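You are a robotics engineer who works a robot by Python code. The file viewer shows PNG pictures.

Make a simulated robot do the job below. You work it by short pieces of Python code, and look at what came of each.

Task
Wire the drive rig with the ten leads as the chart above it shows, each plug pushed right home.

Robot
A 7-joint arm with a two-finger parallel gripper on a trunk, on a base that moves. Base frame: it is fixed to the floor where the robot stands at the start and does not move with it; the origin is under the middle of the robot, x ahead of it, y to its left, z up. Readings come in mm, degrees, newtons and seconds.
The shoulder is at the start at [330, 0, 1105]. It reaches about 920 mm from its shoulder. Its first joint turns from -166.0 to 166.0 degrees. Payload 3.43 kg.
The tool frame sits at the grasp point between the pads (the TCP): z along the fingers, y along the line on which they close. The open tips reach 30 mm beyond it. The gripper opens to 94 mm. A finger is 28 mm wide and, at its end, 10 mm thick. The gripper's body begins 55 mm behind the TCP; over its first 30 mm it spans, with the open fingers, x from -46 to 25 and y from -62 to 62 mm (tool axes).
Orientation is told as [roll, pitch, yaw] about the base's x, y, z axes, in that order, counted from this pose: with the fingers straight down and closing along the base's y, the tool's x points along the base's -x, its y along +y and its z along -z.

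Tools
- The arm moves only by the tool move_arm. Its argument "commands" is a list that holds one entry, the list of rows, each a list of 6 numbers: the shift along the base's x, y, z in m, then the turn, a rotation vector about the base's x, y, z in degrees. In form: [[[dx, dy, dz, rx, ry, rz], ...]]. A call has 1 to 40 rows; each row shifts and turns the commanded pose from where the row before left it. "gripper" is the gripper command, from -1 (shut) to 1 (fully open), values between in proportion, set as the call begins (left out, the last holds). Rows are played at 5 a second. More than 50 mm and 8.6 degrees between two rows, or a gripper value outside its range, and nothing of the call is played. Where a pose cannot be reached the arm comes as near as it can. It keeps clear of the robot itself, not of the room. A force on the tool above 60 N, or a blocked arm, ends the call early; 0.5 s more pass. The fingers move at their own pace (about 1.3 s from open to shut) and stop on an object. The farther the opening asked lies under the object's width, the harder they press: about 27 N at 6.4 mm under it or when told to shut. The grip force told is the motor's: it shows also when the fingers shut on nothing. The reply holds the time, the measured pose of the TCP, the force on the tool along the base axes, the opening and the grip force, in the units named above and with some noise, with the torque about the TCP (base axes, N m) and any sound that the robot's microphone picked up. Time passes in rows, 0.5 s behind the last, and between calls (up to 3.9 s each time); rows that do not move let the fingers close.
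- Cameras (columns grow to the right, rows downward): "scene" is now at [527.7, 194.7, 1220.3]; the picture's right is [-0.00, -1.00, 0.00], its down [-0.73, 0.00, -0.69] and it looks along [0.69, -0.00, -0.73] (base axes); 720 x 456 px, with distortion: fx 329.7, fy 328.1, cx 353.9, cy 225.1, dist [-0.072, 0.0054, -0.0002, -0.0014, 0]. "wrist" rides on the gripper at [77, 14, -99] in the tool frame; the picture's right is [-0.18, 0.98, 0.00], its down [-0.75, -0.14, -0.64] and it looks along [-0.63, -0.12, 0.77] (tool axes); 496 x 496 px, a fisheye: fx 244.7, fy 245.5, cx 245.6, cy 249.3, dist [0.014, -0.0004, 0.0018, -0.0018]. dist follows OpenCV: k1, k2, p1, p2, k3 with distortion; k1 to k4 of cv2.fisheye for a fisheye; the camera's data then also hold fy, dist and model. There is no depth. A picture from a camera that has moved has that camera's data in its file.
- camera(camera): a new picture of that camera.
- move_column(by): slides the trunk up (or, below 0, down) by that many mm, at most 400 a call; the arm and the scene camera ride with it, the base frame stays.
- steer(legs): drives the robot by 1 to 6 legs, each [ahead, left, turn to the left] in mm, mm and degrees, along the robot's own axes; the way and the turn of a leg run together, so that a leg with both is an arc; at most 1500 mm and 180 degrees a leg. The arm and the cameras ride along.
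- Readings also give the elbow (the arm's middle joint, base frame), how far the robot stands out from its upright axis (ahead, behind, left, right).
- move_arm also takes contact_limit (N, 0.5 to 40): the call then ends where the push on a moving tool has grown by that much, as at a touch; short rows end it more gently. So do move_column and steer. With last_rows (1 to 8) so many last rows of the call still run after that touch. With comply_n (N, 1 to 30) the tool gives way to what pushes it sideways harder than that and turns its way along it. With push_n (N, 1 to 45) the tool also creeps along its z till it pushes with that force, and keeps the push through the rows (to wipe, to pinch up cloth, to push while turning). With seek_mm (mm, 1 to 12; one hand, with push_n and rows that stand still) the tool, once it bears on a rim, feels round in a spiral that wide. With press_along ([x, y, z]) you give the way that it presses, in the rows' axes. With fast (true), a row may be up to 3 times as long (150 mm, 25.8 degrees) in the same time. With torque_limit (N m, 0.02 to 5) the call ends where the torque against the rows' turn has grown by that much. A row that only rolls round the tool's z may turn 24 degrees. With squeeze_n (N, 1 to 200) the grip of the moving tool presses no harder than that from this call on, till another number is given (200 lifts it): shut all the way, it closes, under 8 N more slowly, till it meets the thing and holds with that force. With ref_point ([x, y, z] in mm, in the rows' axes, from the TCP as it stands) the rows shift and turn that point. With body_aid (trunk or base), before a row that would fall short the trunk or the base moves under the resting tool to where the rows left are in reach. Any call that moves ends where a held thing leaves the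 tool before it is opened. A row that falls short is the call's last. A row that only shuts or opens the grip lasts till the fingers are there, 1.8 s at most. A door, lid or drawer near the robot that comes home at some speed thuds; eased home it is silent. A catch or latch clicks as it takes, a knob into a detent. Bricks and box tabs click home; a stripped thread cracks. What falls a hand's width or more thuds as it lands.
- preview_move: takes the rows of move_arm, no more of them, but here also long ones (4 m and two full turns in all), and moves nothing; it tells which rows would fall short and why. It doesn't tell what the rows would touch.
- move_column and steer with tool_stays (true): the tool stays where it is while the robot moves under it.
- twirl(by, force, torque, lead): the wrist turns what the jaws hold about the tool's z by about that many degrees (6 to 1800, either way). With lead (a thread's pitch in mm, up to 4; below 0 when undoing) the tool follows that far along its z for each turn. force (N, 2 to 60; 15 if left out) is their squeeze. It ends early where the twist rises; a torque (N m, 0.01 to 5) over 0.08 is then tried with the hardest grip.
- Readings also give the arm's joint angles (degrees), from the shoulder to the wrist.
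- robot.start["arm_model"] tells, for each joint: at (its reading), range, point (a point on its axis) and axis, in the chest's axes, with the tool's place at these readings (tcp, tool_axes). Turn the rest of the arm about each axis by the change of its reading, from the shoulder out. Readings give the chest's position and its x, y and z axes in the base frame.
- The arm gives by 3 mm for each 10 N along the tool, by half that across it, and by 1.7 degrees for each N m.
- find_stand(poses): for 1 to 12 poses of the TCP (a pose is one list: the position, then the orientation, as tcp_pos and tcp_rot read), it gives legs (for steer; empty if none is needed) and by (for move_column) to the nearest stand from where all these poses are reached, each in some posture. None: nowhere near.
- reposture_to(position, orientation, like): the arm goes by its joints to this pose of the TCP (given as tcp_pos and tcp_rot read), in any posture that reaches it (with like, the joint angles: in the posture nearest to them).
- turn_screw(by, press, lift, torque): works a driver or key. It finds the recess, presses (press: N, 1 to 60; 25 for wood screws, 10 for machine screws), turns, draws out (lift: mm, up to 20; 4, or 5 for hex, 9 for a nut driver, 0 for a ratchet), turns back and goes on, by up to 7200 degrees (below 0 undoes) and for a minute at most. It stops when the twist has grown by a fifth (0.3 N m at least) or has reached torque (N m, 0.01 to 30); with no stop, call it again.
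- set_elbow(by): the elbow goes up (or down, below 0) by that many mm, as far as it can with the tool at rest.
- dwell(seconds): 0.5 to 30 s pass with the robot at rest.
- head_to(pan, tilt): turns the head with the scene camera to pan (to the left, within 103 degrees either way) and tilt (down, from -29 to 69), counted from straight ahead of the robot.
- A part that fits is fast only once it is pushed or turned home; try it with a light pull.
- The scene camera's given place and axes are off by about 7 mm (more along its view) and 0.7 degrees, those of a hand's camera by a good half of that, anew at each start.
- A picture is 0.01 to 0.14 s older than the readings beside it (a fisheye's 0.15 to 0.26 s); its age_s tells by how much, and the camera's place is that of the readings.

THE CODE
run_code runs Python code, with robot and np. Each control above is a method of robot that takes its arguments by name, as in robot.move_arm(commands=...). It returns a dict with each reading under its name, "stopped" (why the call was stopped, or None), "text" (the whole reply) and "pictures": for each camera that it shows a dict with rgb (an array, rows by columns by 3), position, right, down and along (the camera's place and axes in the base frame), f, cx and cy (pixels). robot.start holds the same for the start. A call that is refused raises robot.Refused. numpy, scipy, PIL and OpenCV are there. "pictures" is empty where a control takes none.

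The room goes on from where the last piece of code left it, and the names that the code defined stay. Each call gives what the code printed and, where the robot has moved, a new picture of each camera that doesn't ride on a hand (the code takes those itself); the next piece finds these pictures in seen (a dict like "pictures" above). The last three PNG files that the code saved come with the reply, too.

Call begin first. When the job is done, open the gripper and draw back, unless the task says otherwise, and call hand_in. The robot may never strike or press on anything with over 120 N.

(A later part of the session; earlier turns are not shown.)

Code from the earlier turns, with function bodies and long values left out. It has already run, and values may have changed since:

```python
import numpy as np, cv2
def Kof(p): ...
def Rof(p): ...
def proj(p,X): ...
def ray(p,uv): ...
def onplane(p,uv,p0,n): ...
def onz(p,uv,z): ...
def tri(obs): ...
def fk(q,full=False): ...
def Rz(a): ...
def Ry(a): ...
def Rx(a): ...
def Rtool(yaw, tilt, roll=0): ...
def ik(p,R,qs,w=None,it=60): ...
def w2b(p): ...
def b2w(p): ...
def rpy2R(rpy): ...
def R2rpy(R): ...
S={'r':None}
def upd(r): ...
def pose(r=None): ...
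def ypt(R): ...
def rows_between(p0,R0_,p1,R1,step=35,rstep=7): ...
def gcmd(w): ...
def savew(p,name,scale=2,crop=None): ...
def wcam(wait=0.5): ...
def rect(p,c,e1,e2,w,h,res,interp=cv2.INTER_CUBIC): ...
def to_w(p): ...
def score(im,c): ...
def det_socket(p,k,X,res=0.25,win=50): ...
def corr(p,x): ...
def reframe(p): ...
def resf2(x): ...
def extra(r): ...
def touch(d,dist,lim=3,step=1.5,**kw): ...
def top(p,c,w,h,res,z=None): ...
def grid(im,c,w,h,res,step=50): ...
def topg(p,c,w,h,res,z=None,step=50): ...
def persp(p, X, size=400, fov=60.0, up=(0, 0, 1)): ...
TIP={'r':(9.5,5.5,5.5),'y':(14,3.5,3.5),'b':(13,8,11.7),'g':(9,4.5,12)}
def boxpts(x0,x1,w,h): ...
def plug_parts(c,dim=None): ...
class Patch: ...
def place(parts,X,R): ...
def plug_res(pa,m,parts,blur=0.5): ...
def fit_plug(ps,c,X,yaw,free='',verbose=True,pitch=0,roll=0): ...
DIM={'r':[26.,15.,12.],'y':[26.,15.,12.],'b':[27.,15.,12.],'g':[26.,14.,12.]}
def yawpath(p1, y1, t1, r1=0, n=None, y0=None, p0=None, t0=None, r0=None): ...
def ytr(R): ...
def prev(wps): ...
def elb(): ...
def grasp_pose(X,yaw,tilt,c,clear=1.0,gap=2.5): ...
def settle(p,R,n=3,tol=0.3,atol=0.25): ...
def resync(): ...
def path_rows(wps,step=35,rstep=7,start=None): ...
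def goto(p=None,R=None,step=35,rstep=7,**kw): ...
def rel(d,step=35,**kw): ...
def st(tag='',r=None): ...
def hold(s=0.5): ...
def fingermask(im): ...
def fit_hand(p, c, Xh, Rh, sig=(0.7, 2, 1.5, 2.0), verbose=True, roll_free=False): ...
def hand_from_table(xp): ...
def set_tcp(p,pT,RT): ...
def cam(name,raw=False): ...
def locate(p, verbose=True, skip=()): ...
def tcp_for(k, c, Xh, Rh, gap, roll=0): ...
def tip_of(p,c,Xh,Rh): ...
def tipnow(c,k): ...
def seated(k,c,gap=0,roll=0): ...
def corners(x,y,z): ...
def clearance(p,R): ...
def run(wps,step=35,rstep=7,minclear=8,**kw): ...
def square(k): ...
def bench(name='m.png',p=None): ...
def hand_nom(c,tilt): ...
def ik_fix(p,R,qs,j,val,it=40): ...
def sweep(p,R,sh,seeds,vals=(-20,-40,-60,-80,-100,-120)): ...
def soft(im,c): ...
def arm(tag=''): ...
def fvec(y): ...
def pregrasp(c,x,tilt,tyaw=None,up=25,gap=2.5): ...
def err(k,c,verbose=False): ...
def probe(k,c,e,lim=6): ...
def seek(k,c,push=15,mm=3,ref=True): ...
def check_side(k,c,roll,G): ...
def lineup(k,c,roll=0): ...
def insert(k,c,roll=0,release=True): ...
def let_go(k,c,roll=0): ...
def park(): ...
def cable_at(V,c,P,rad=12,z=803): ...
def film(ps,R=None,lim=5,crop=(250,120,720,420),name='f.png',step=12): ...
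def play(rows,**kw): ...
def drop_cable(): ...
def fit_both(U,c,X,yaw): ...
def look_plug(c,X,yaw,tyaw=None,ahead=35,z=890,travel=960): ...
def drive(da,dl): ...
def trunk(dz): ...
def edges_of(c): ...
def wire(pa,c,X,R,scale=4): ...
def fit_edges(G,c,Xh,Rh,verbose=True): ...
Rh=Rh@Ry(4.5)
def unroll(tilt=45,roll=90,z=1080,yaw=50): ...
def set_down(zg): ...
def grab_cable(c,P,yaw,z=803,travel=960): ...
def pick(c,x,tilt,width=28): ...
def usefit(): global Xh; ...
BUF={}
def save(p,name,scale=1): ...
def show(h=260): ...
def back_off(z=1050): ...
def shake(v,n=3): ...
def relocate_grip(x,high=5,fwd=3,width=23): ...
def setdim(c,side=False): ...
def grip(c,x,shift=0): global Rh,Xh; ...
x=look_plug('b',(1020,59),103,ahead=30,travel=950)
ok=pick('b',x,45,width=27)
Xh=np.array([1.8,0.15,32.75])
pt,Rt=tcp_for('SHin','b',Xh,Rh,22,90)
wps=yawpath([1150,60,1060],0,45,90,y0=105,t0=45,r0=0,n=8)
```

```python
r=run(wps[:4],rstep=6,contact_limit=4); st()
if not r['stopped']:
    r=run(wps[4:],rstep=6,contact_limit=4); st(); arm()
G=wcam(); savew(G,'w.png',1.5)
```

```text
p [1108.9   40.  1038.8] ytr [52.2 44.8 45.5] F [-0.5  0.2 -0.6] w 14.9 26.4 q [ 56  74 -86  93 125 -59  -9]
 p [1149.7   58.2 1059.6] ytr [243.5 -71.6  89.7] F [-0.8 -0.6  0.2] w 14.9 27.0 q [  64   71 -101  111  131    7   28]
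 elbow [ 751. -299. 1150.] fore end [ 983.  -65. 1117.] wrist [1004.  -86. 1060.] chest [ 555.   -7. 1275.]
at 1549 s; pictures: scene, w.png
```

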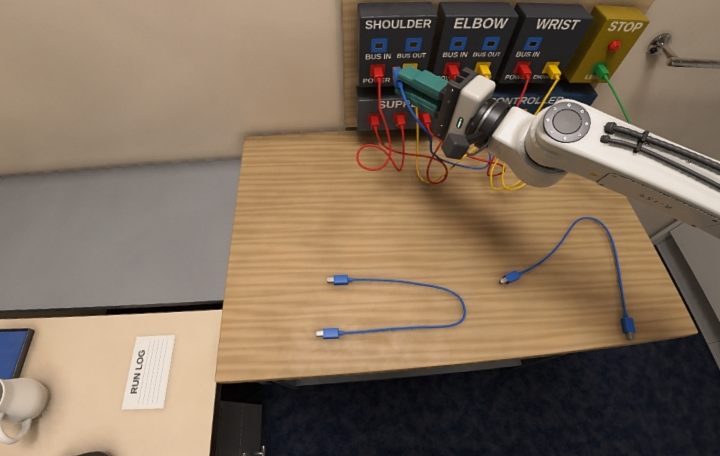

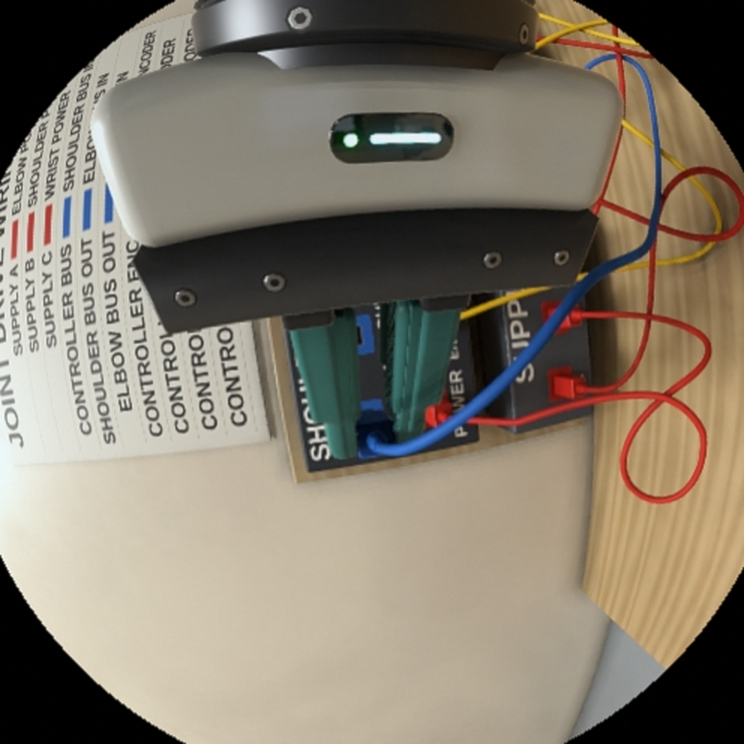

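```python
r=goto(pt-[15,0,0],Rt,step=10,contact_limit=4); st()
e=lineup('SHin','b',90); st(); savew(S['G'],'w.png',1.5)
a,b,im=fit_edges(S['G'],'b',Xh,Rh); save(im,'e.png'); print(a)
```

```text
p [1191.8   75.6 1051.5] ytr [251.7 -63.4  89.8] F [ 0.7  0.9 -0.9] w 14.9 27.4 q [ 57  68 -97 102 128   3  30]
at 22 p [1205.5   75.6 1051.7] ytr [243.5 -71.6  89.7] F [-0.4 -0.5  0.3] w 14.9 26.4 q [ 56  67 -95  99 126   1  30]
 elbow [ 785. -260. 1127.] fore end [1038.  -47. 1108.] wrist [1060.  -70. 1053.] chest [ 555.   -7. 1275.]
no sockets seen
  tip err [-21.5  -2.    0.2] axis yaw,pitch [ 0.1 -0.2] F [ 0.1 -0.1  0. ]
no sockets seen
  tip err [-12.    3.    0.1] axis yaw,pitch [ 0.1 -0.3] F [-0.2 -0.3 -0.2]
no sockets seen
  tip err [-8.   0.1 -0.4] axis yaw,pitch [0.1 0.2] F [ 0.1 -0.  -0.2]
 p [1218.7   76.7 1050.8] ytr [30.9 76.  89.6] F [ 0.1 -0.  -0.2] w 14.9 27.0 q [ 54  66 -92  96 125  -1  30]
edge fit along,up,pitch 0.0 1.5 5.0
[ 0.74  0.15 31.69]
at 1555 s; pictures: scene, w.png, e.png
```

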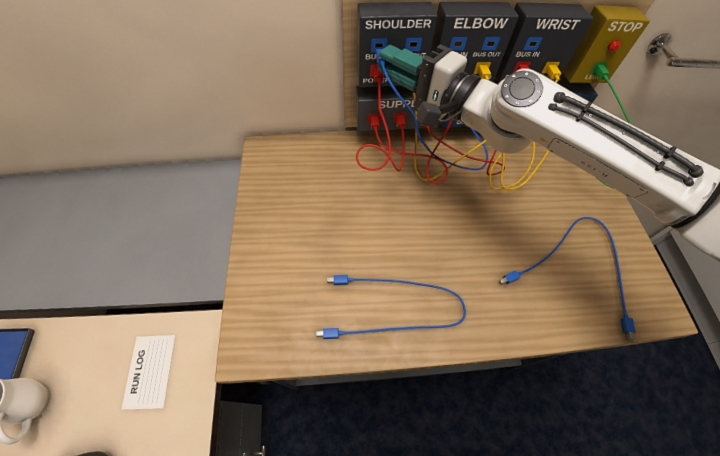

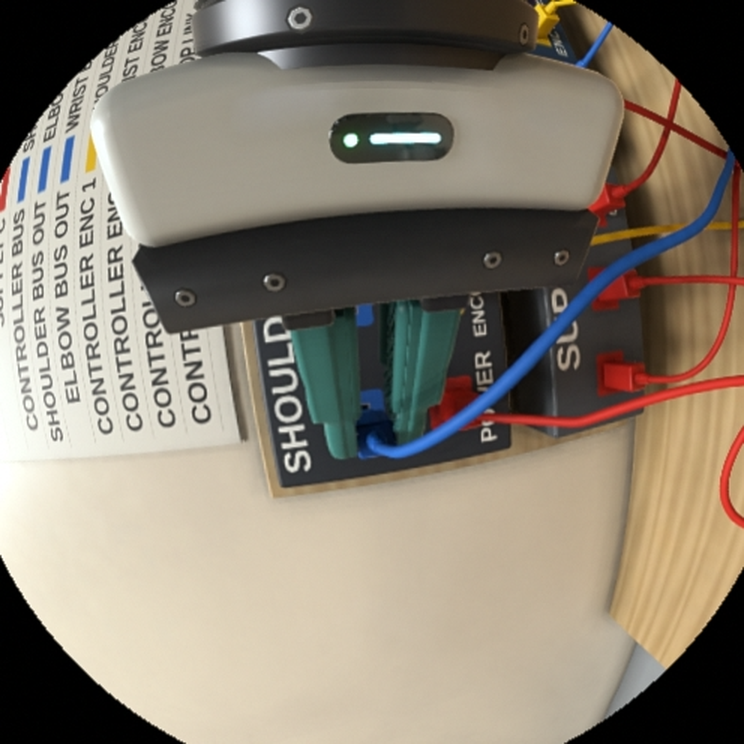

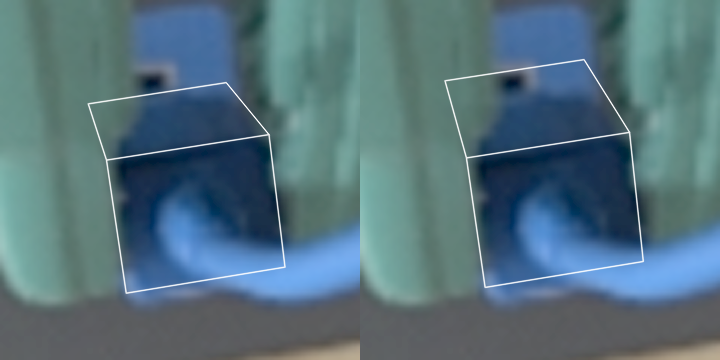

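```python
es=[]
for i in range(3):
    hold(); es.append(err('SHin','b'))
e=np.mean(es,0); print(e)
if np.hypot(e[1],e[2])>0.6:
    rel([0.4,-e[1],-e[2]]); e=err('SHin','b')
e=probe('SHin','b',e,lim=5); print(S['extra'])
savew(S['G'],'w.png',1.5)
```

```text
no sockets seen
  tip err [-8.   0.1 -0.4] axis yaw,pitch [0.1 0.2] F [ 0.   0.1 -0.6]
no sockets seen
  tip err [-8.   0.1 -0.4] axis yaw,pitch [0.1 0.2] F [-0.2  0.3 -0.4]
no sockets seen
  tip err [-8.   0.1 -0.4] axis yaw,pitch [0.1 0.2] F [ 0.2 -0.4  0.2]
[-7.99  0.06 -0.37]
  >> stopped in row 18: touch
no sockets seen
  tip err [ 0.4 -0.6 -0.8] axis yaw,pitch [0.2 0.4] F [-1.6 -0.3  1.1]
stopped in row 18: the force on the tool changed by as much as was asked; the commanded pose now lies on the row's line, as far along as the tool got
at 1563 s; pictures: scene, w.png
```

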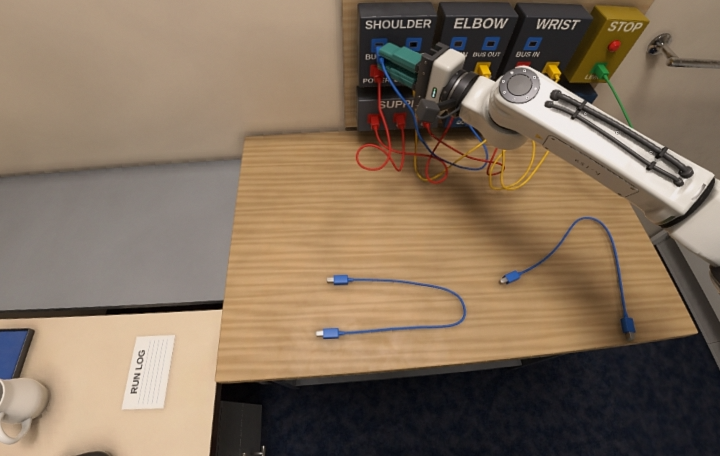

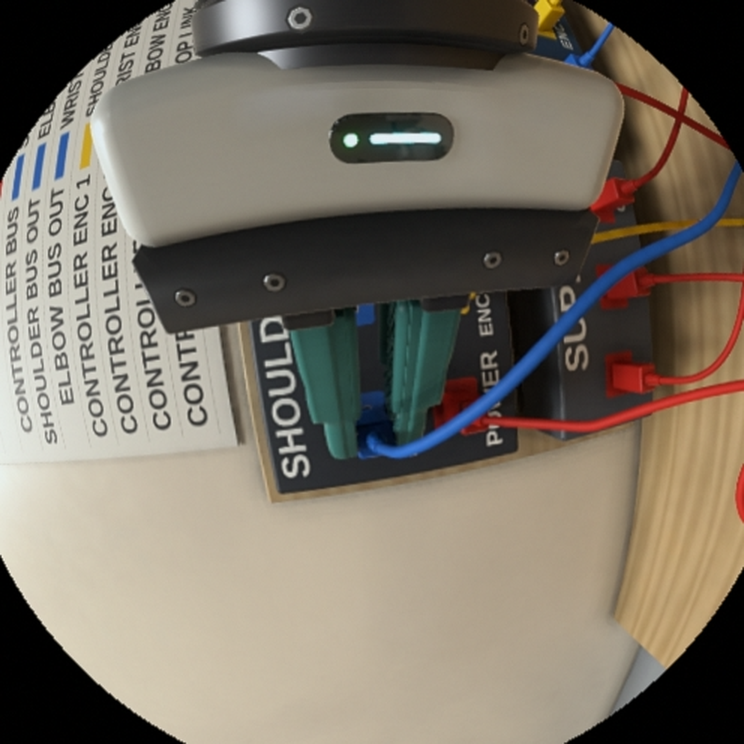

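```python
e=seek('SHin','b',mm=3.5); print(S['extra']); st(); savew(S['G'],'w.png',1.5)
```

```text
>> the tool went since the first touch: [11.5, 2.8, 4.4] | heard: snap | stopped in row 5: it sank and bears again, or is held from two sides; the commanded pose is now the measured one
no sockets seen
  tip err [12.6 -0.2  1.4] axis yaw,pitch [-0.1 -1.5] F [-1.1  0.4  1.9]
mean force: [-7.06, -2.45, 2.35] | the tool went since the first touch: [11.5, 2.8, 4.4] | heard: snap | stopped in row 5: it sank and bears again, or is held from two sides; the commanded pose is now the measured one
 p [1239.9   77.5 1054.3] ytr [-36.    9.1  87.5] F [-1.1  0.4  1.9] w 14.9 27.4 q [ 51  69 -93  92 126  -1  33]
at 1567 s; pictures: scene, w.png
```

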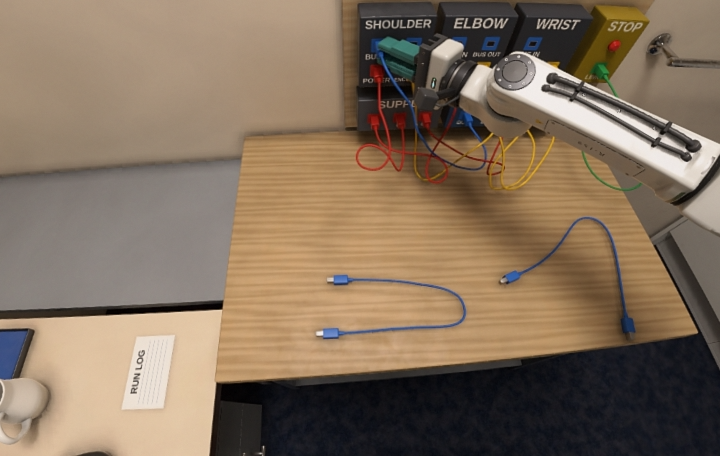

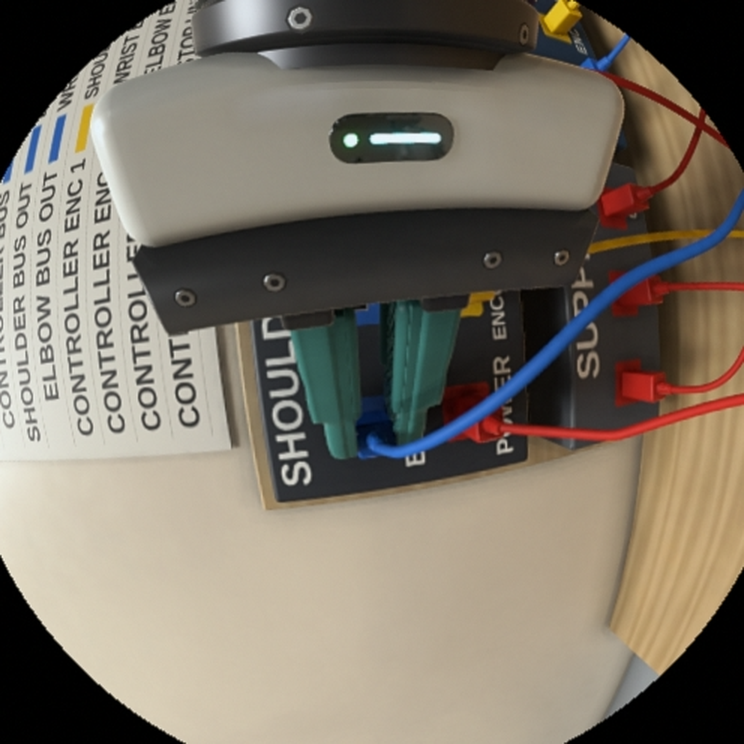

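```python
BUF.clear(); let_go('SHin','b',90); st(); show()
```

```text
no sockets seen
 p [1214.9   22.4 1112.8] ytr [-36.    9.1  87.5] F [ 0.1  0.3 -0.2] w 27.1 0.0 q [ 59  77 -94 100 128  -2  38]
at 1571 s; pictures: scene, show.png
```

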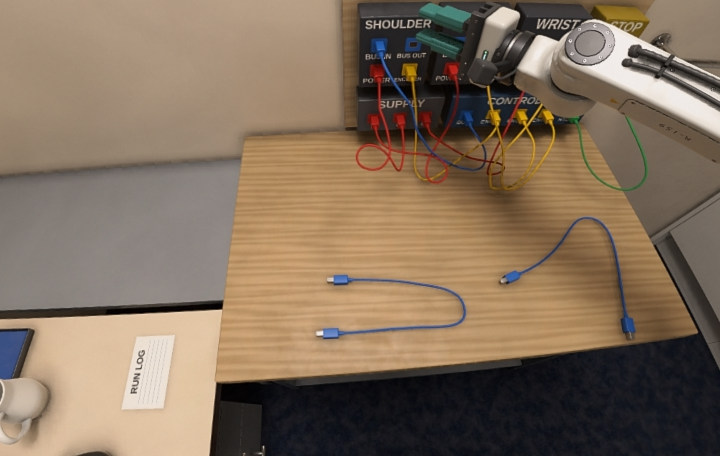

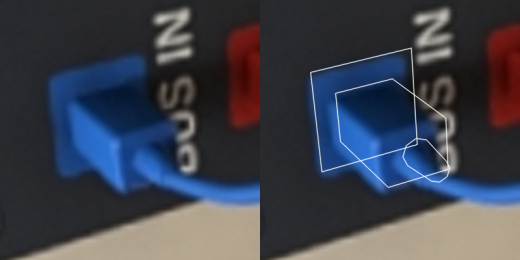

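```python
unroll(); st()
wps=yawpath([960,100,1020],80,10); prev(wps); run(wps); st()
wps=yawpath([870,235,950],90,10); prev(wps); run(wps); st()
BUF.clear()
x=look_plug('b',(853,214),90,ahead=30,travel=940); st(); arm(); print(x, DIM['b'],TIP['b'])
savew(S['U'],'w.png',1.5); show()
```

```text
p [1111.     3.6 1113.3] ytr [50.2 15.   0. ] F [-0.7 -0.  -0.4] w 27.1 0.2 q [ 51 106 -98 109 100 -63   8]
every row is in reach
 p [ 960.2  101.  1020.4] ytr [80.1  9.9  0. ] F [0.1 0.2 0.2] w 27.1 0.0 q [  46  102 -109  134   84  -59    9]
every row is in reach
 p [872.  233.3 950.5] ytr [90.1  9.7  0.1] F [-0.  -0.2  0.6] w 27.1 0.1 q [  25   91 -116  135   67  -62   26]
flat [852.4 213.9 807.   88.5] 0.184 side [852.7 213.  808.1  87.5] 0.33
 p [854.5 246.2 888.9] ytr [90.  10.2 -0.2] F [-0.1 -0.2 -0.2] w 29.1 0.0 q [  22   83 -124  131   56  -62   30]
 elbow [ 908. -107. 1211.] fore end [ 796.  178. 1084.] wrist [ 852.  210. 1090.] chest [ 555.   -7. 1275.]
[852.39 213.95 807.    88.54   0.     0.    26.5   15.    12.8 ] [26.5, 15.0, 12.8] (13, 8, 11.7)
at 1582 s; pictures: scene, w.png, show.png
```

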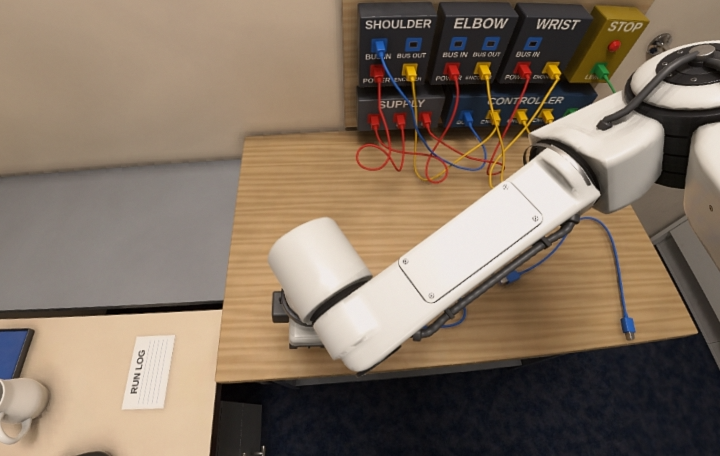

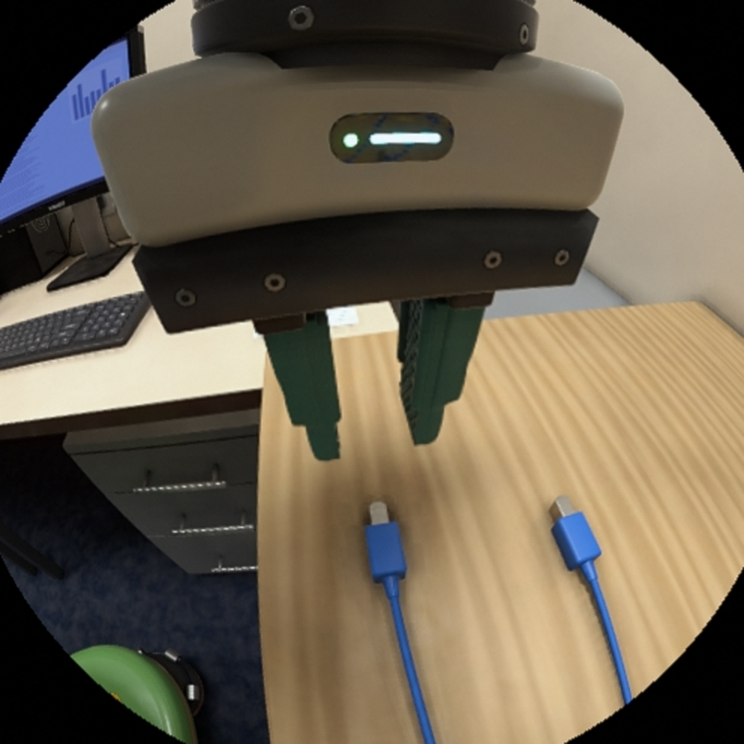

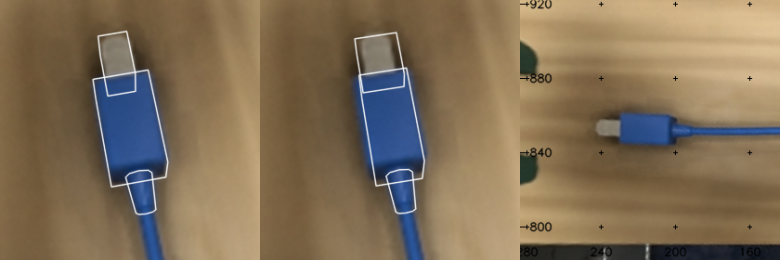

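```python
pg,Rg=grasp_pose(x,x[3],45,'b'); prev([(pg+[0,0,35],Rg),(pg,Rg),(pg+[0,0,25],Rg),(pg+[40,0,110],Rg),(pg+[140,-60,200],Rg)])
```

```text
every row is in reach
at 1582 s; pictures: scene
```

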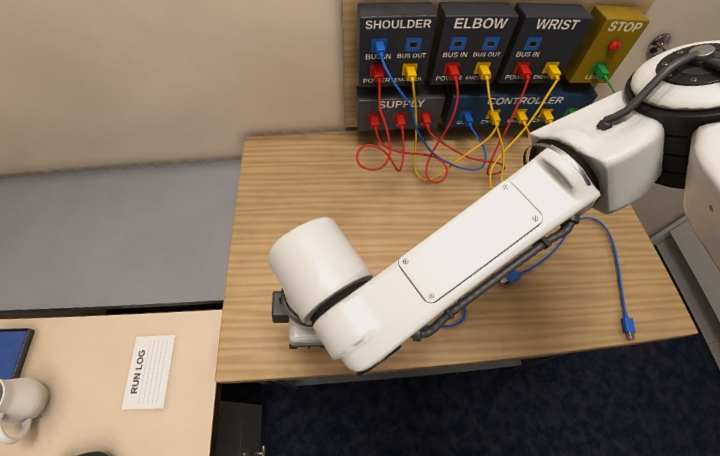

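```python
ok=pick('b',x,45,width=27); print(ok); show()
```

```text
pre p [851.2 193.  856.6] ytr [88.5 45.2 -0.1] F [ 0.1 -0.3 -1.2] w 26.9 0.0 q [  55   70 -138  130   33  -27   12]
 elbow [ 779. -263. 1123.] fore end [783.  41. 992.] wrist [ 847.   49. 1002.] chest [ 555.   -7. 1275.]
clear [357.  26.]
b [852.4 214.  807.   87.5   0.    0.   26.5  15.   12.8] rms 0.199
side shift 0.0
  >> stopped in row 9: touch
shut p [851.2 193.1 832.4] ytr [88.4 45.  -0.1] F [-0.   0.4  0.3] w 15.1 27.6 q [  54   68 -139  126   32  -25   10]
from table [ 2.93  0.2  32.43]
hand fit d(along,side,up,pitch) [ 0.2 -0.5 -0.4 -0.3] rms 0.053 Xh [ 3.  -0.3 32.9]
hand fit d(along,side,up,pitch) [ 0.  -0.8  0.4 -0. ] rms 0.087 Xh [ 2.6 -0.6 32.2]
Xh [ 2.92  0.15 32.55]
True
at 1593 s; pictures: scene, show.png
```

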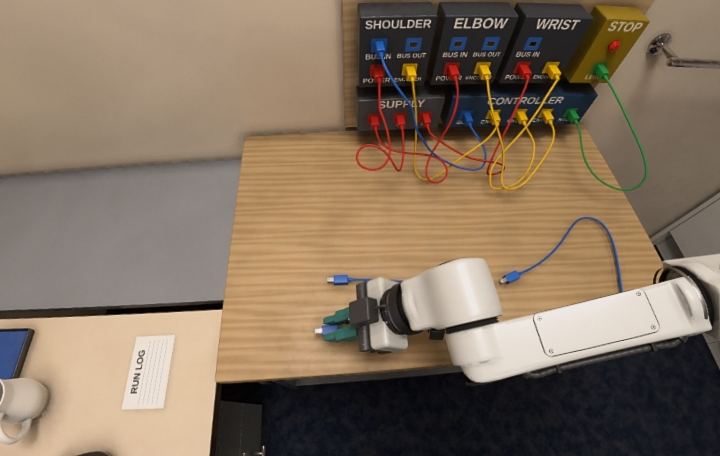

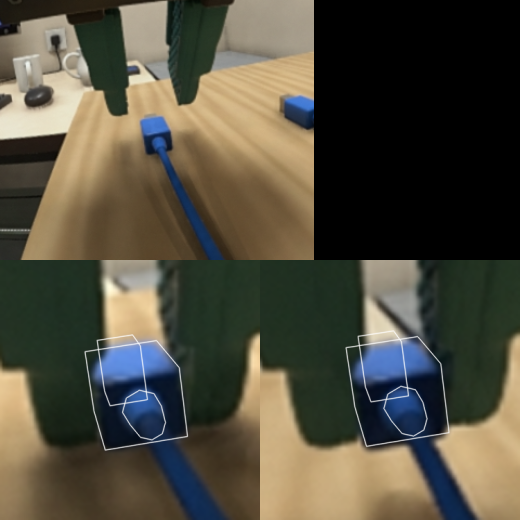

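```python
r=goto([890,165,940],contact_limit=4); st()
r=goto([980,100,1020],contact_limit=4); st(); a1=cam('scene')['rgb']
r=goto([1060,20,1040],contact_limit=4); st(); arm()
pt,Rt=tcp_for('SHout','b',Xh,Rh,22,90); print(pt)
wps=yawpath([1150,5,1065],0,45,90,y0=88.5,t0=45,r0=0,n=8); prev(wps+[(pt,Rt)])
save(a1,'f.png',1)
```

```text
p [888.1 165.7 942.4] ytr [88.4 45.  -0.1] F [-0.1 -0.4 -0.3] w 15.1 26.8 q [  53   87 -131  136   46  -21   13]
 p [ 980.9   99.1 1022.3] ytr [88.4 45.  -0.1] F [ 0.2  0.4 -0.1] w 15.1 27.1 q [  62   84 -102  128   99  -43  -30]
 p [1060.2   21.1 1039.2] ytr [88.3 45.1 -0.3] F [-0.9  0.7 -0.2] w 15.1 27.6 q [ 62  83 -93 109 116 -57 -50]
 elbow [ 770. -309. 1224.] fore end [1016.  -88. 1218.] wrist [1057. -124. 1183.] chest [ 556.   -7. 1270.]
[1205.79   16.19 1051.03]
every row is in reach
at 1610 s; pictures: scene, f.png
```

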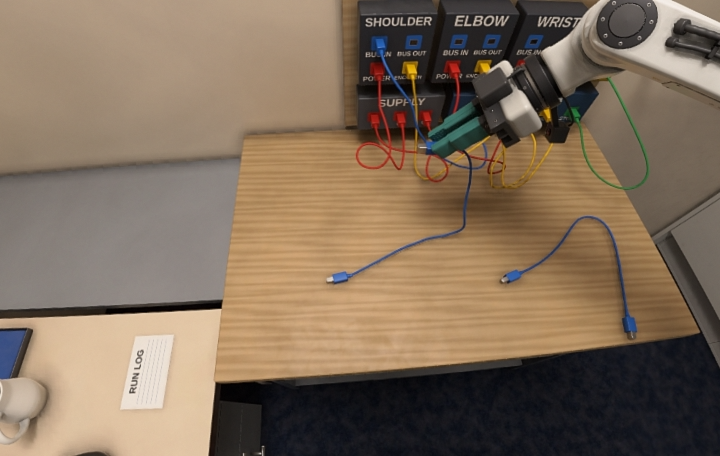

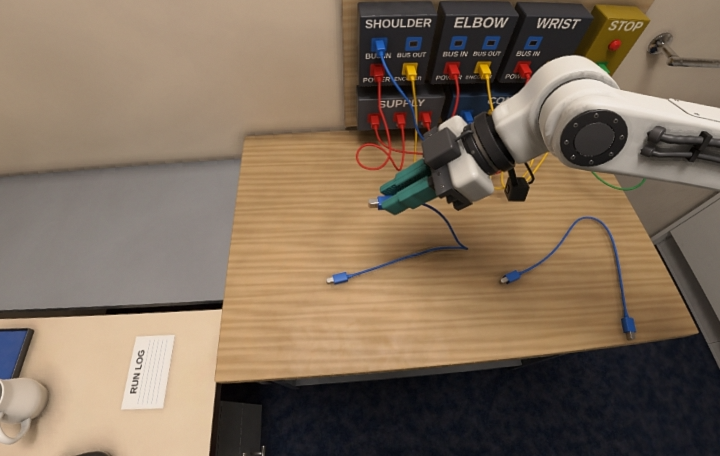

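```python
r=run(wps,rstep=6,contact_limit=4); st(); arm()
if not r['stopped']:
    r=goto(pt-[15,0,0],Rt,step=10,contact_limit=4); st()
    G=wcam(); savew(G,'w.png',1.5)
    pT,RT=G['tcp']; save(wire(Patch(G,pT+RT@Xh,36,120),'b',pT+RT@Xh,RT@Rh,3),'e.png')
```

```text
p [1149.1    4.9 1065.3] ytr [ 146.3 -168.7   89.5] F [ 0.3 -0.4  0.2] w 15.1 27.3 q [ 70  67 -95 108 140  -6  17]
 elbow [ 715. -311. 1129.] fore end [ 990. -127. 1126.] wrist [1004. -141. 1065.] chest [ 554.   -8. 1274.]
 p [1191.2   16.5 1050.6] ytr [224.9 -90.   89.9] F [-0.5 -0.9  0.2] w 15.1 27.2 q [ 63  64 -91  98 137  -9  18]
at 1618 s; pictures: scene, w.png, e.png
```

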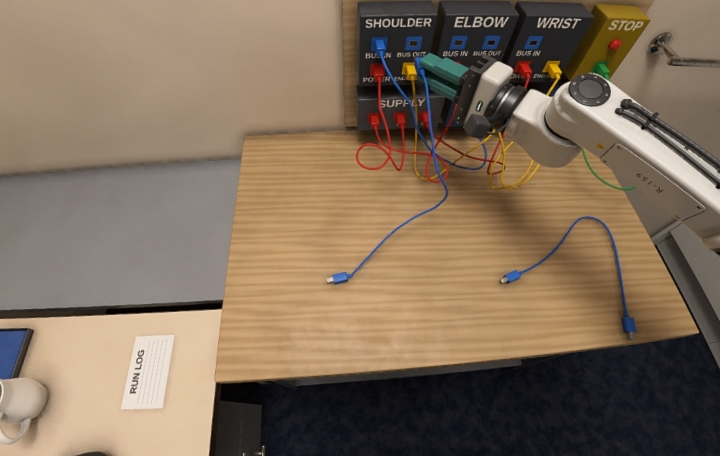

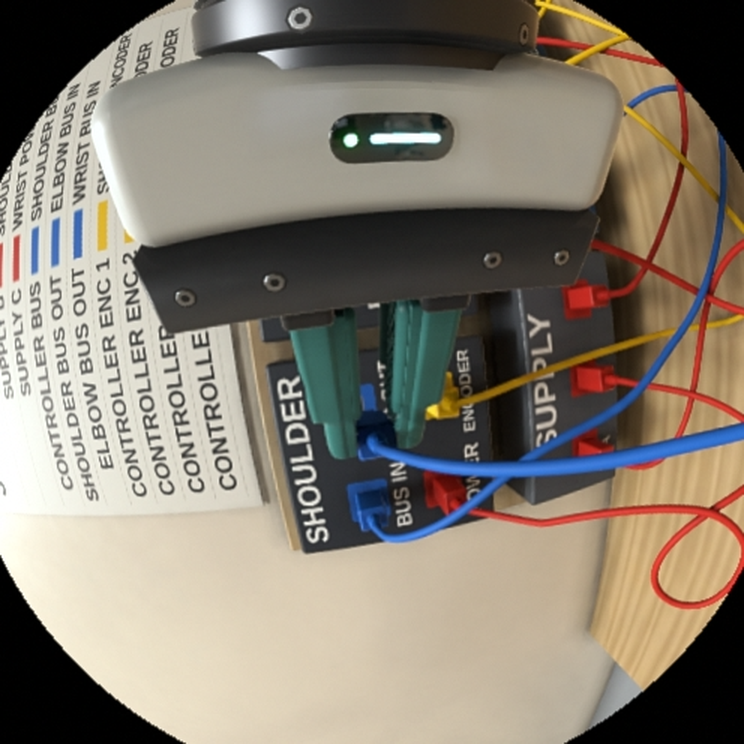

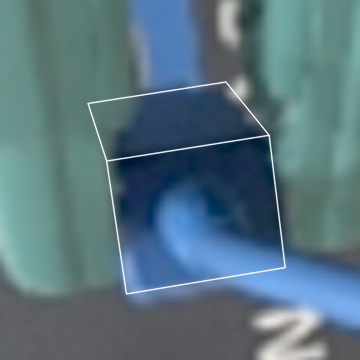

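```python
BUF.clear(); ok=insert('SHout','b',90); print(ok); show()
```

```text
at 22 p [1206.    14.6 1049.9] ytr [ 179.9 -135.    89.9] F [ 0.4  0.4 -0.1] w 15.1 26.8 q [ 61  63 -88  95 136 -11  18]
 elbow [ 755. -275. 1109.] fore end [1046. -117. 1113.] wrist [1060. -131. 1051.] chest [ 554.   -8. 1274.]
no sockets seen
  tip err [-22.3  -1.8  -1.3] axis yaw,pitch [ 0. -0.] F [-0.3  0.3  0.3]
no sockets seen
  tip err [-12.4  -0.    2.5] axis yaw,pitch [0. 0.] F [-0.1  0.6 -0.2]
no sockets seen
  tip err [-5.6  0.7 -0.8] axis yaw,pitch [0. 0.] F [-0.  -0.2 -0.2]
no sockets seen
  tip err [-5.4  1.3  0.4] axis yaw,pitch [ 0. -0.] F [-0.2 -0.1 -0.4]
no sockets seen
  tip err [-4.2  0.7 -0.2] axis yaw,pitch [ 0. -0.] F [-0.1  0.1 -0.3]
  >> stopped in row 12: touch
no sockets seen
  tip err [ 1.6  0.2 -0. ] axis yaw,pitch [0.3 0.2] F [-1.7 -0.4  1.4]
  >> the tool went since the first touch: [10.3, 3.2, 1.1] | heard: snap | stopped in row 5: it sank and bears again, or is held from two sides; the commanded pose is now the measured one
no sockets seen
  tip err [12.8 -0.   1.5] axis yaw,pitch [ 0.2 -0.5] F [-1.9  0.5  1.6]
RESULT SHout snap True depth 12.8 width 15.1
no sockets seen
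True
at 1635 s; pictures: scene, show.png
```

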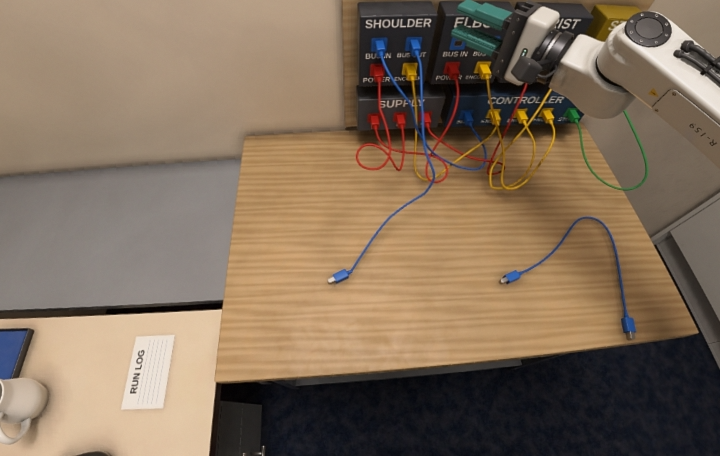

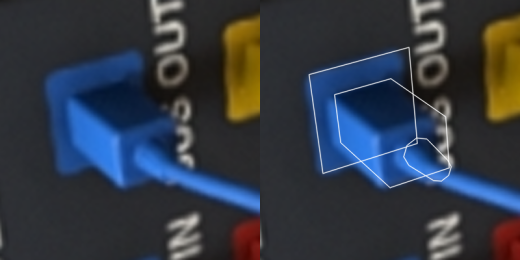

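```python
unroll(); st()
p=bench()
wps=yawpath([980,120,1040],95,10); prev(wps); run(wps); st()
BUF.clear()
x=look_plug('b',(951,191),112,ahead=30,travel=950); st(); arm(); print(x, DIM['b'],TIP['b'])
savew(S['U'],'w.png',1.5); show()
```

```text
p [1108.1  -55.8 1113.1] ytr [50.  15.1 -0.3] F [-0.4 -0.7 -0.3] w 26.9 0.0 q [ 57 107 -98 108 104 -62   0]
every row is in reach
 p [ 980.1  120.4 1038. ] ytr [94.9  9.9 -0.2] F [ 0.6  0.1 -0.7] w 26.9 0.0 q [  42  102 -103  128   94  -62  -10]
flat [954.1 192.3 807.  113.4] 0.163 side [954.2 191.7 808.1 113.9] 0.273
 p [937.4 219.5 890.2] ytr [112.1   9.9   0.1] F [ 0.2 -0.4  0.2] w 28.9 0.2 q [  25   88 -119  120   75  -57  -12]
 elbow [ 908. -124. 1239.] fore end [ 888.  175. 1096.] wrist [ 951.  186. 1094.] chest [ 555.   -6. 1272.]
[954.07 192.3  807.   113.42   0.     0.    26.5   15.    12.8 ] [26.5, 15.0, 12.8] (13, 8, 11.7)
at 1647 s; pictures: scene, m.png, w.png, show.png
```

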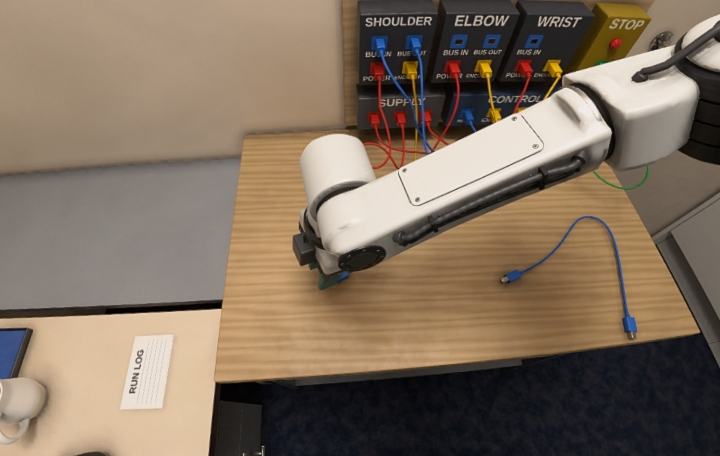

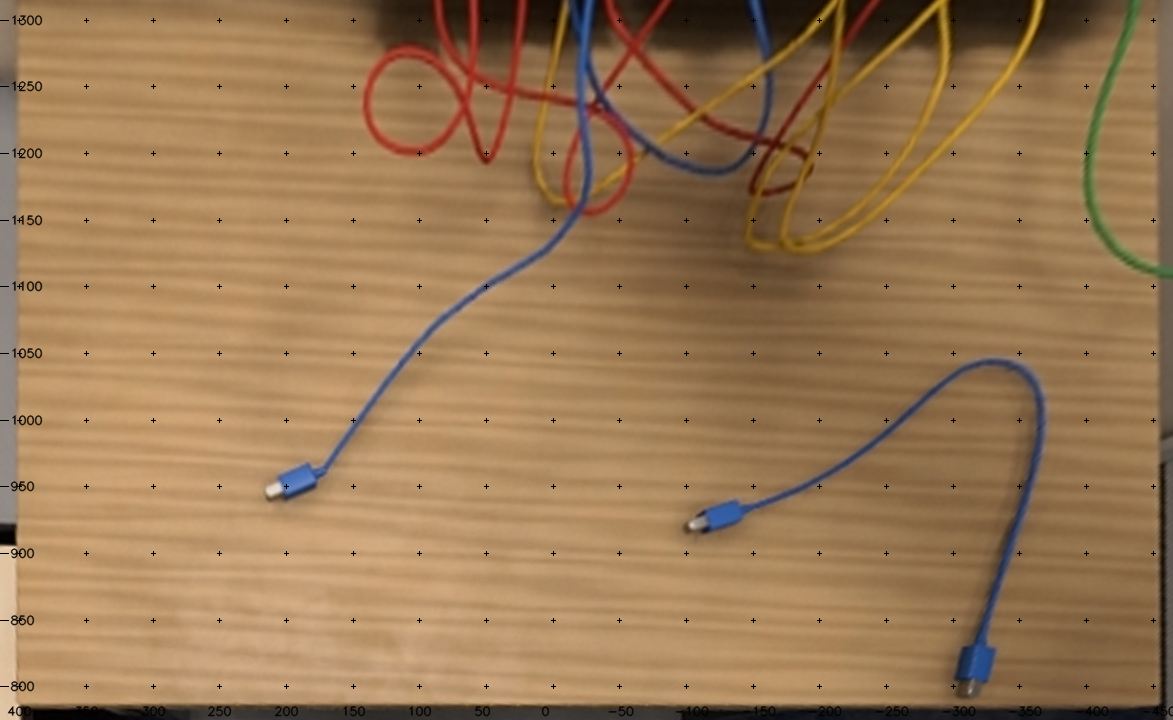

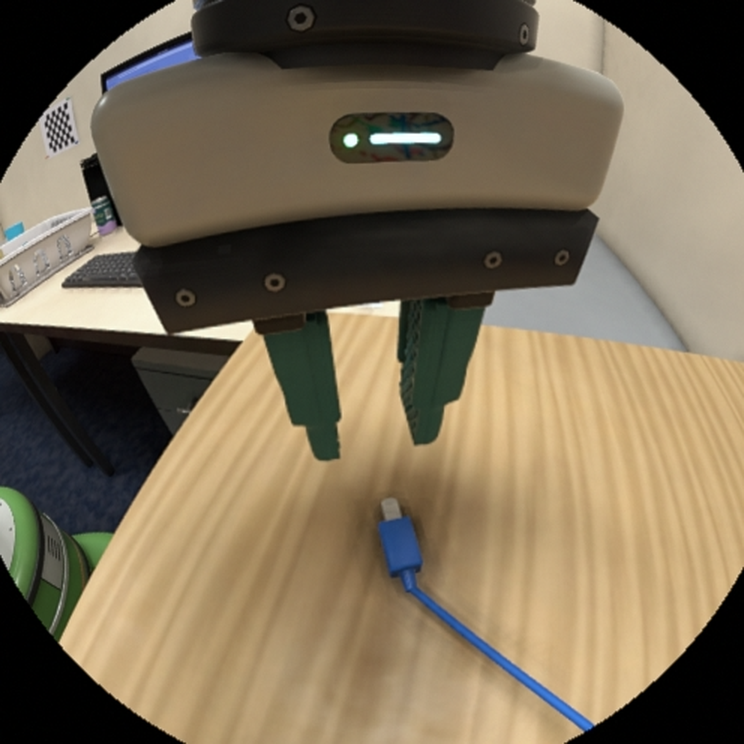

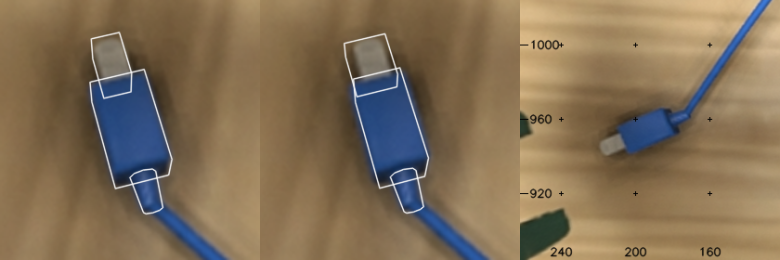

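```python
pg,Rg=grasp_pose(x,x[3],45,'b'); prev([(pg+[0,0,35],Rg),(pg,Rg)])
ok=pick('b',x,45,width=27); print(ok); show()
```

```text
every row is in reach
pre p [959.9 175.4 858.8] ytr [113.3  44.8   0.1] F [ 0.3 -0.6 -0.6] w 27.2 0.0 q [  44   72 -112  105  107  -48  -64]
 elbow [ 836. -214. 1144.] fore end [ 976.   70. 1046.] wrist [1018.   43. 1005.] chest [ 554.   -6. 1273.]
clear [185.  26.]
b [953.8 192.1 807.  113.1   0.    0.   26.5  15.   12.8] rms 0.183
side shift 0.3
shut p [962.7 172.6 834. ] ytr [113.4  44.9   0.1] F [-0.4  0.1 -0. ] w 15.0 26.9 q [  43   69 -112  102  106  -48  -67]
from table [ 2.79  0.2  33.95]
hand fit d(along,side,up,pitch) [-0.4 -1.2 -0.4 -0.4] rms 0.189 Xh [ 3.4 -1.  33.9]
hand fit d(along,side,up,pitch) [-0.3 -1.6 -0.2 -0.9] rms 0.189 Xh [ 3.1 -1.4 33.8]
Xh [ 3.06  0.15 33.92]
True
at 1658 s; pictures: scene, show.png
```

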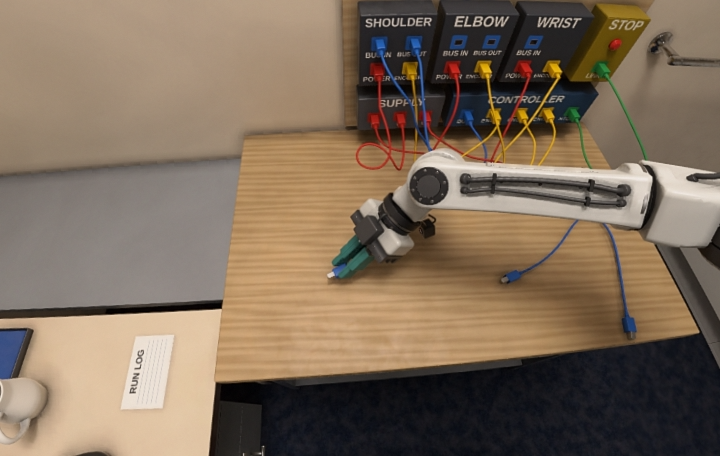

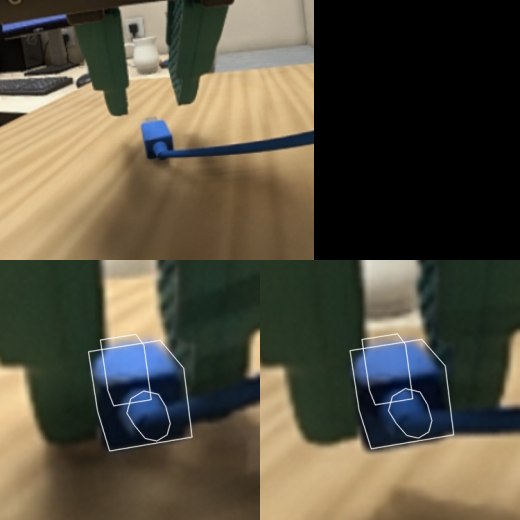

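```python
r=goto([990,155,940],contact_limit=4); st()
r=goto([1020,130,1030],contact_limit=4); st(); a1=cam('scene')['rgb']
r=run(yawpath([1050,30,1060],70,45),contact_limit=4); st(); arm()
pt,Rt=tcp_for('ELin','b',Xh,Rh,22,90); print(pt)
wps=yawpath([1140,-75,1070],0,45,90,y0=70,t0=45,r0=0,n=8); prev(wps+[(pt,Rt),(pt+[36,0,0],Rt),(pt+[12,-52,60],Rt)])
save(a1,'f.png',1)
```

```text
p [985.2 154.9 939.4] ytr [113.4  44.8   0.1] F [ 0.2  0.5 -0.6] w 15.0 27.2 q [  46   78 -104  108  113  -54  -63]
 p [1022.8  128.8 1030.5] ytr [113.4  44.8   0.1] F [-0.5  0.1 -0.9] w 15.0 27.0 q [ 47  84 -94 105 122 -63 -64]
 p [1051.5   32.4 1061.6] ytr [70.  45.1  0. ] F [ 0.8  0.5 -0.7] w 15.0 26.6 q [  64   99 -104  123  106  -30  -22]
 elbow [ 755. -317. 1318.] fore end [ 951.  -68. 1223.] wrist [1001. -104. 1206.] chest [ 555.   -7. 1270.]
[1204.98  -64.96 1050.9 ]
every row is in reach
at 1672 s; pictures: scene, f.png
```

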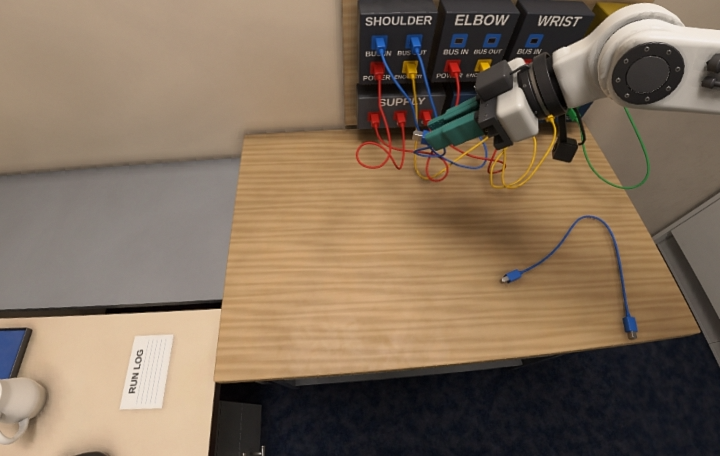

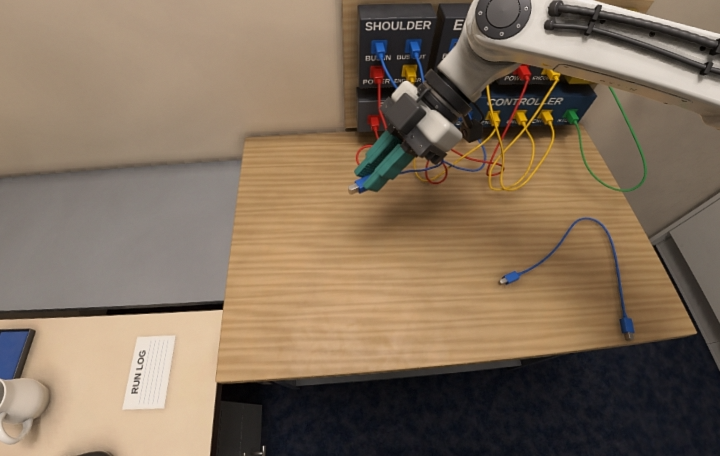

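```python
r=run(wps,rstep=6,contact_limit=4); st(); arm()
if not r['stopped']:
    r=goto(pt-[15,0,0],Rt,step=10,contact_limit=4); st()
    G=wcam(); savew(G,'w.png',1.5)
    pT,RT=G['tcp']; save(wire(Patch(G,pT+RT@Xh,36,120),'b',pT+RT@Xh,RT@Rh,3),'e.png')
```

```text
p [1140.3  -74.8 1069.6] ytr [108.2 153.4  89.8] F [0.4 0.1 0.4] w 15.0 27.3 q [ 78  65 -91 103 141 -19  15]
 elbow [ 673. -323. 1116.] fore end [ 983. -208. 1130.] wrist [ 995. -220. 1068.] chest [ 555.   -7. 1274.]
 p [1191.2  -64.3 1050. ] ytr [-90.  -45.   89.6] F [ 0.1 -0.2 -1.2] w 15.0 27.1 q [ 69  62 -85  92 138 -23  15]
at 1681 s; pictures: scene, w.png, e.png
```

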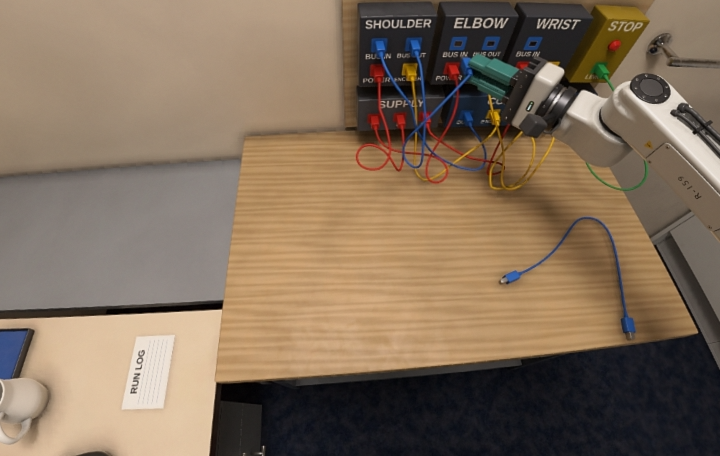

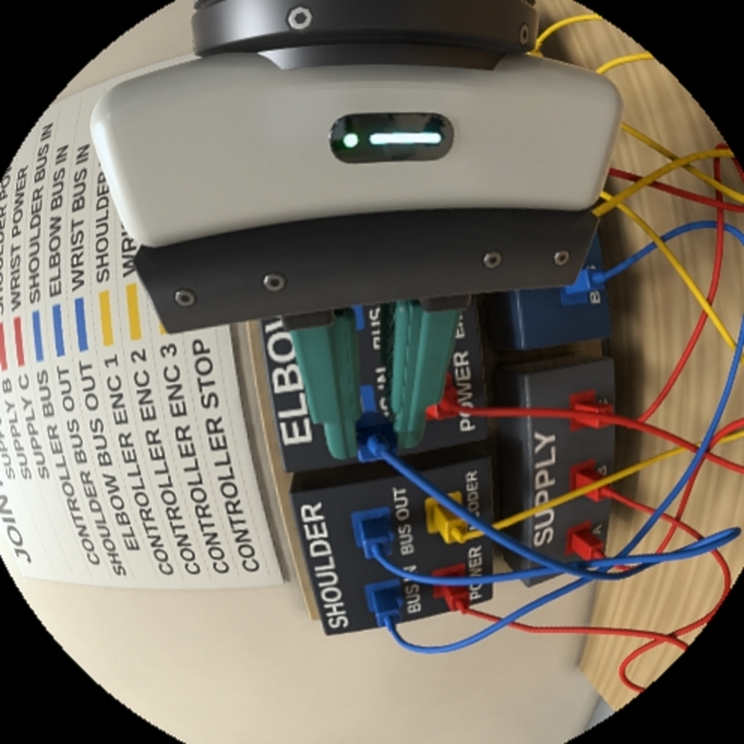

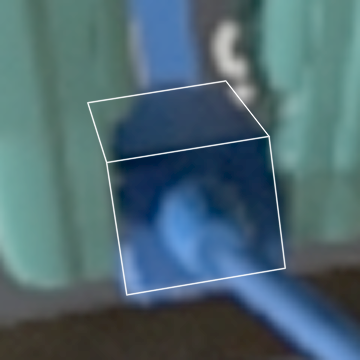

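```python
BUF.clear(); ok=insert('ELin','b',90); print(ok); show()
```

```text
at 22 p [1204.8  -65.8 1051.2] ytr [ 90.2 135.   89.9] F [-0.   0.3 -0.4] w 15.0 27.3 q [ 66  61 -82  89 138 -25  14]
 elbow [ 729. -285. 1097.] fore end [1049. -200. 1113.] wrist [1060. -211. 1051.] chest [ 556.   -7. 1274.]
no sockets seen
  tip err [-22.3  -1.5   0.7] axis yaw,pitch [-0.1  0.2] F [-0.3 -0.6  0.2]
no sockets seen
  tip err [-12.    0.6  -1.2] axis yaw,pitch [-0.   0.1] F [ 0.4  0.  -0.4]
no sockets seen
  tip err [-7.9  0.3  0.4] axis yaw,pitch [-0.1  0.1] F [ 0.  -0.1 -0.5]
no sockets seen
  tip err [3.2 0.5 1.3] axis yaw,pitch [0.  0.4] F [-2.7 -0.9  2.6]
  >> the tool went since the first touch: [9.0, 1.8, 2.5] | heard: snap | stopped in row 5: it sank and bears again, or is held from two sides; the commanded pose is now the measured one
no sockets seen
  tip err [13.3  0.6  1.9] axis yaw,pitch [ 0.5 -1.6] F [-1.9  0.   0.4]
RESULT ELin snap True depth 13.3 width 15.0
no sockets seen
True
at 1698 s; pictures: scene, show.png
```

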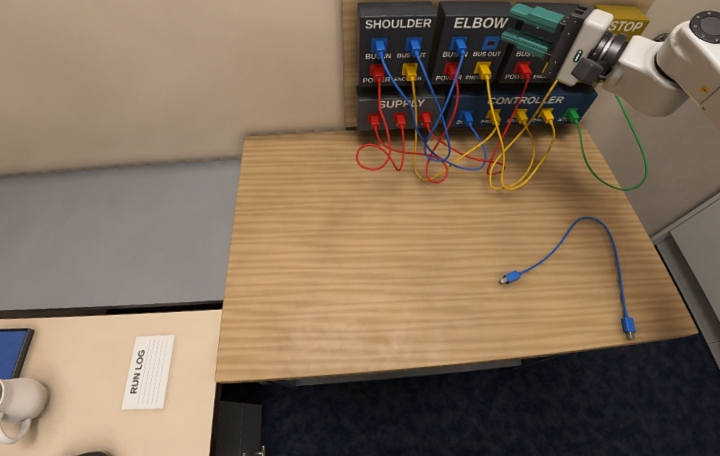

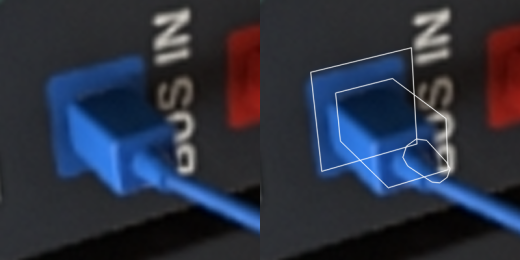

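```python
unroll(); st()
p=bench()
xg=np.array([817,-316,807,168,0,0,26.5,15,12.8]); pg,Rg=grasp_pose(xg,168,45,'b')
w1=yawpath([960,-230,1040],100,10); w2=yawpath([810,-290,950],150,10,0,y0=100,t0=10,r0=0,p0=[960,-230,1040])
prev(w1+w2+[([795,-300,890],Rtool(150,10)),(pg+[0,0,35],Rg),(pg,Rg),(pg+[30,10,110],Rg),(pg+[110,50,200],Rg)])
```

```text
p [1112.2 -137.3 1113.1] ytr [49.8 15.2  0.1] F [ 0.5  0.5 -0.3] w 26.8 0.1 q [ 63  99 -92 103 101 -71 -10]
every row is in reach
at 1704 s; pictures: scene, m.png
```

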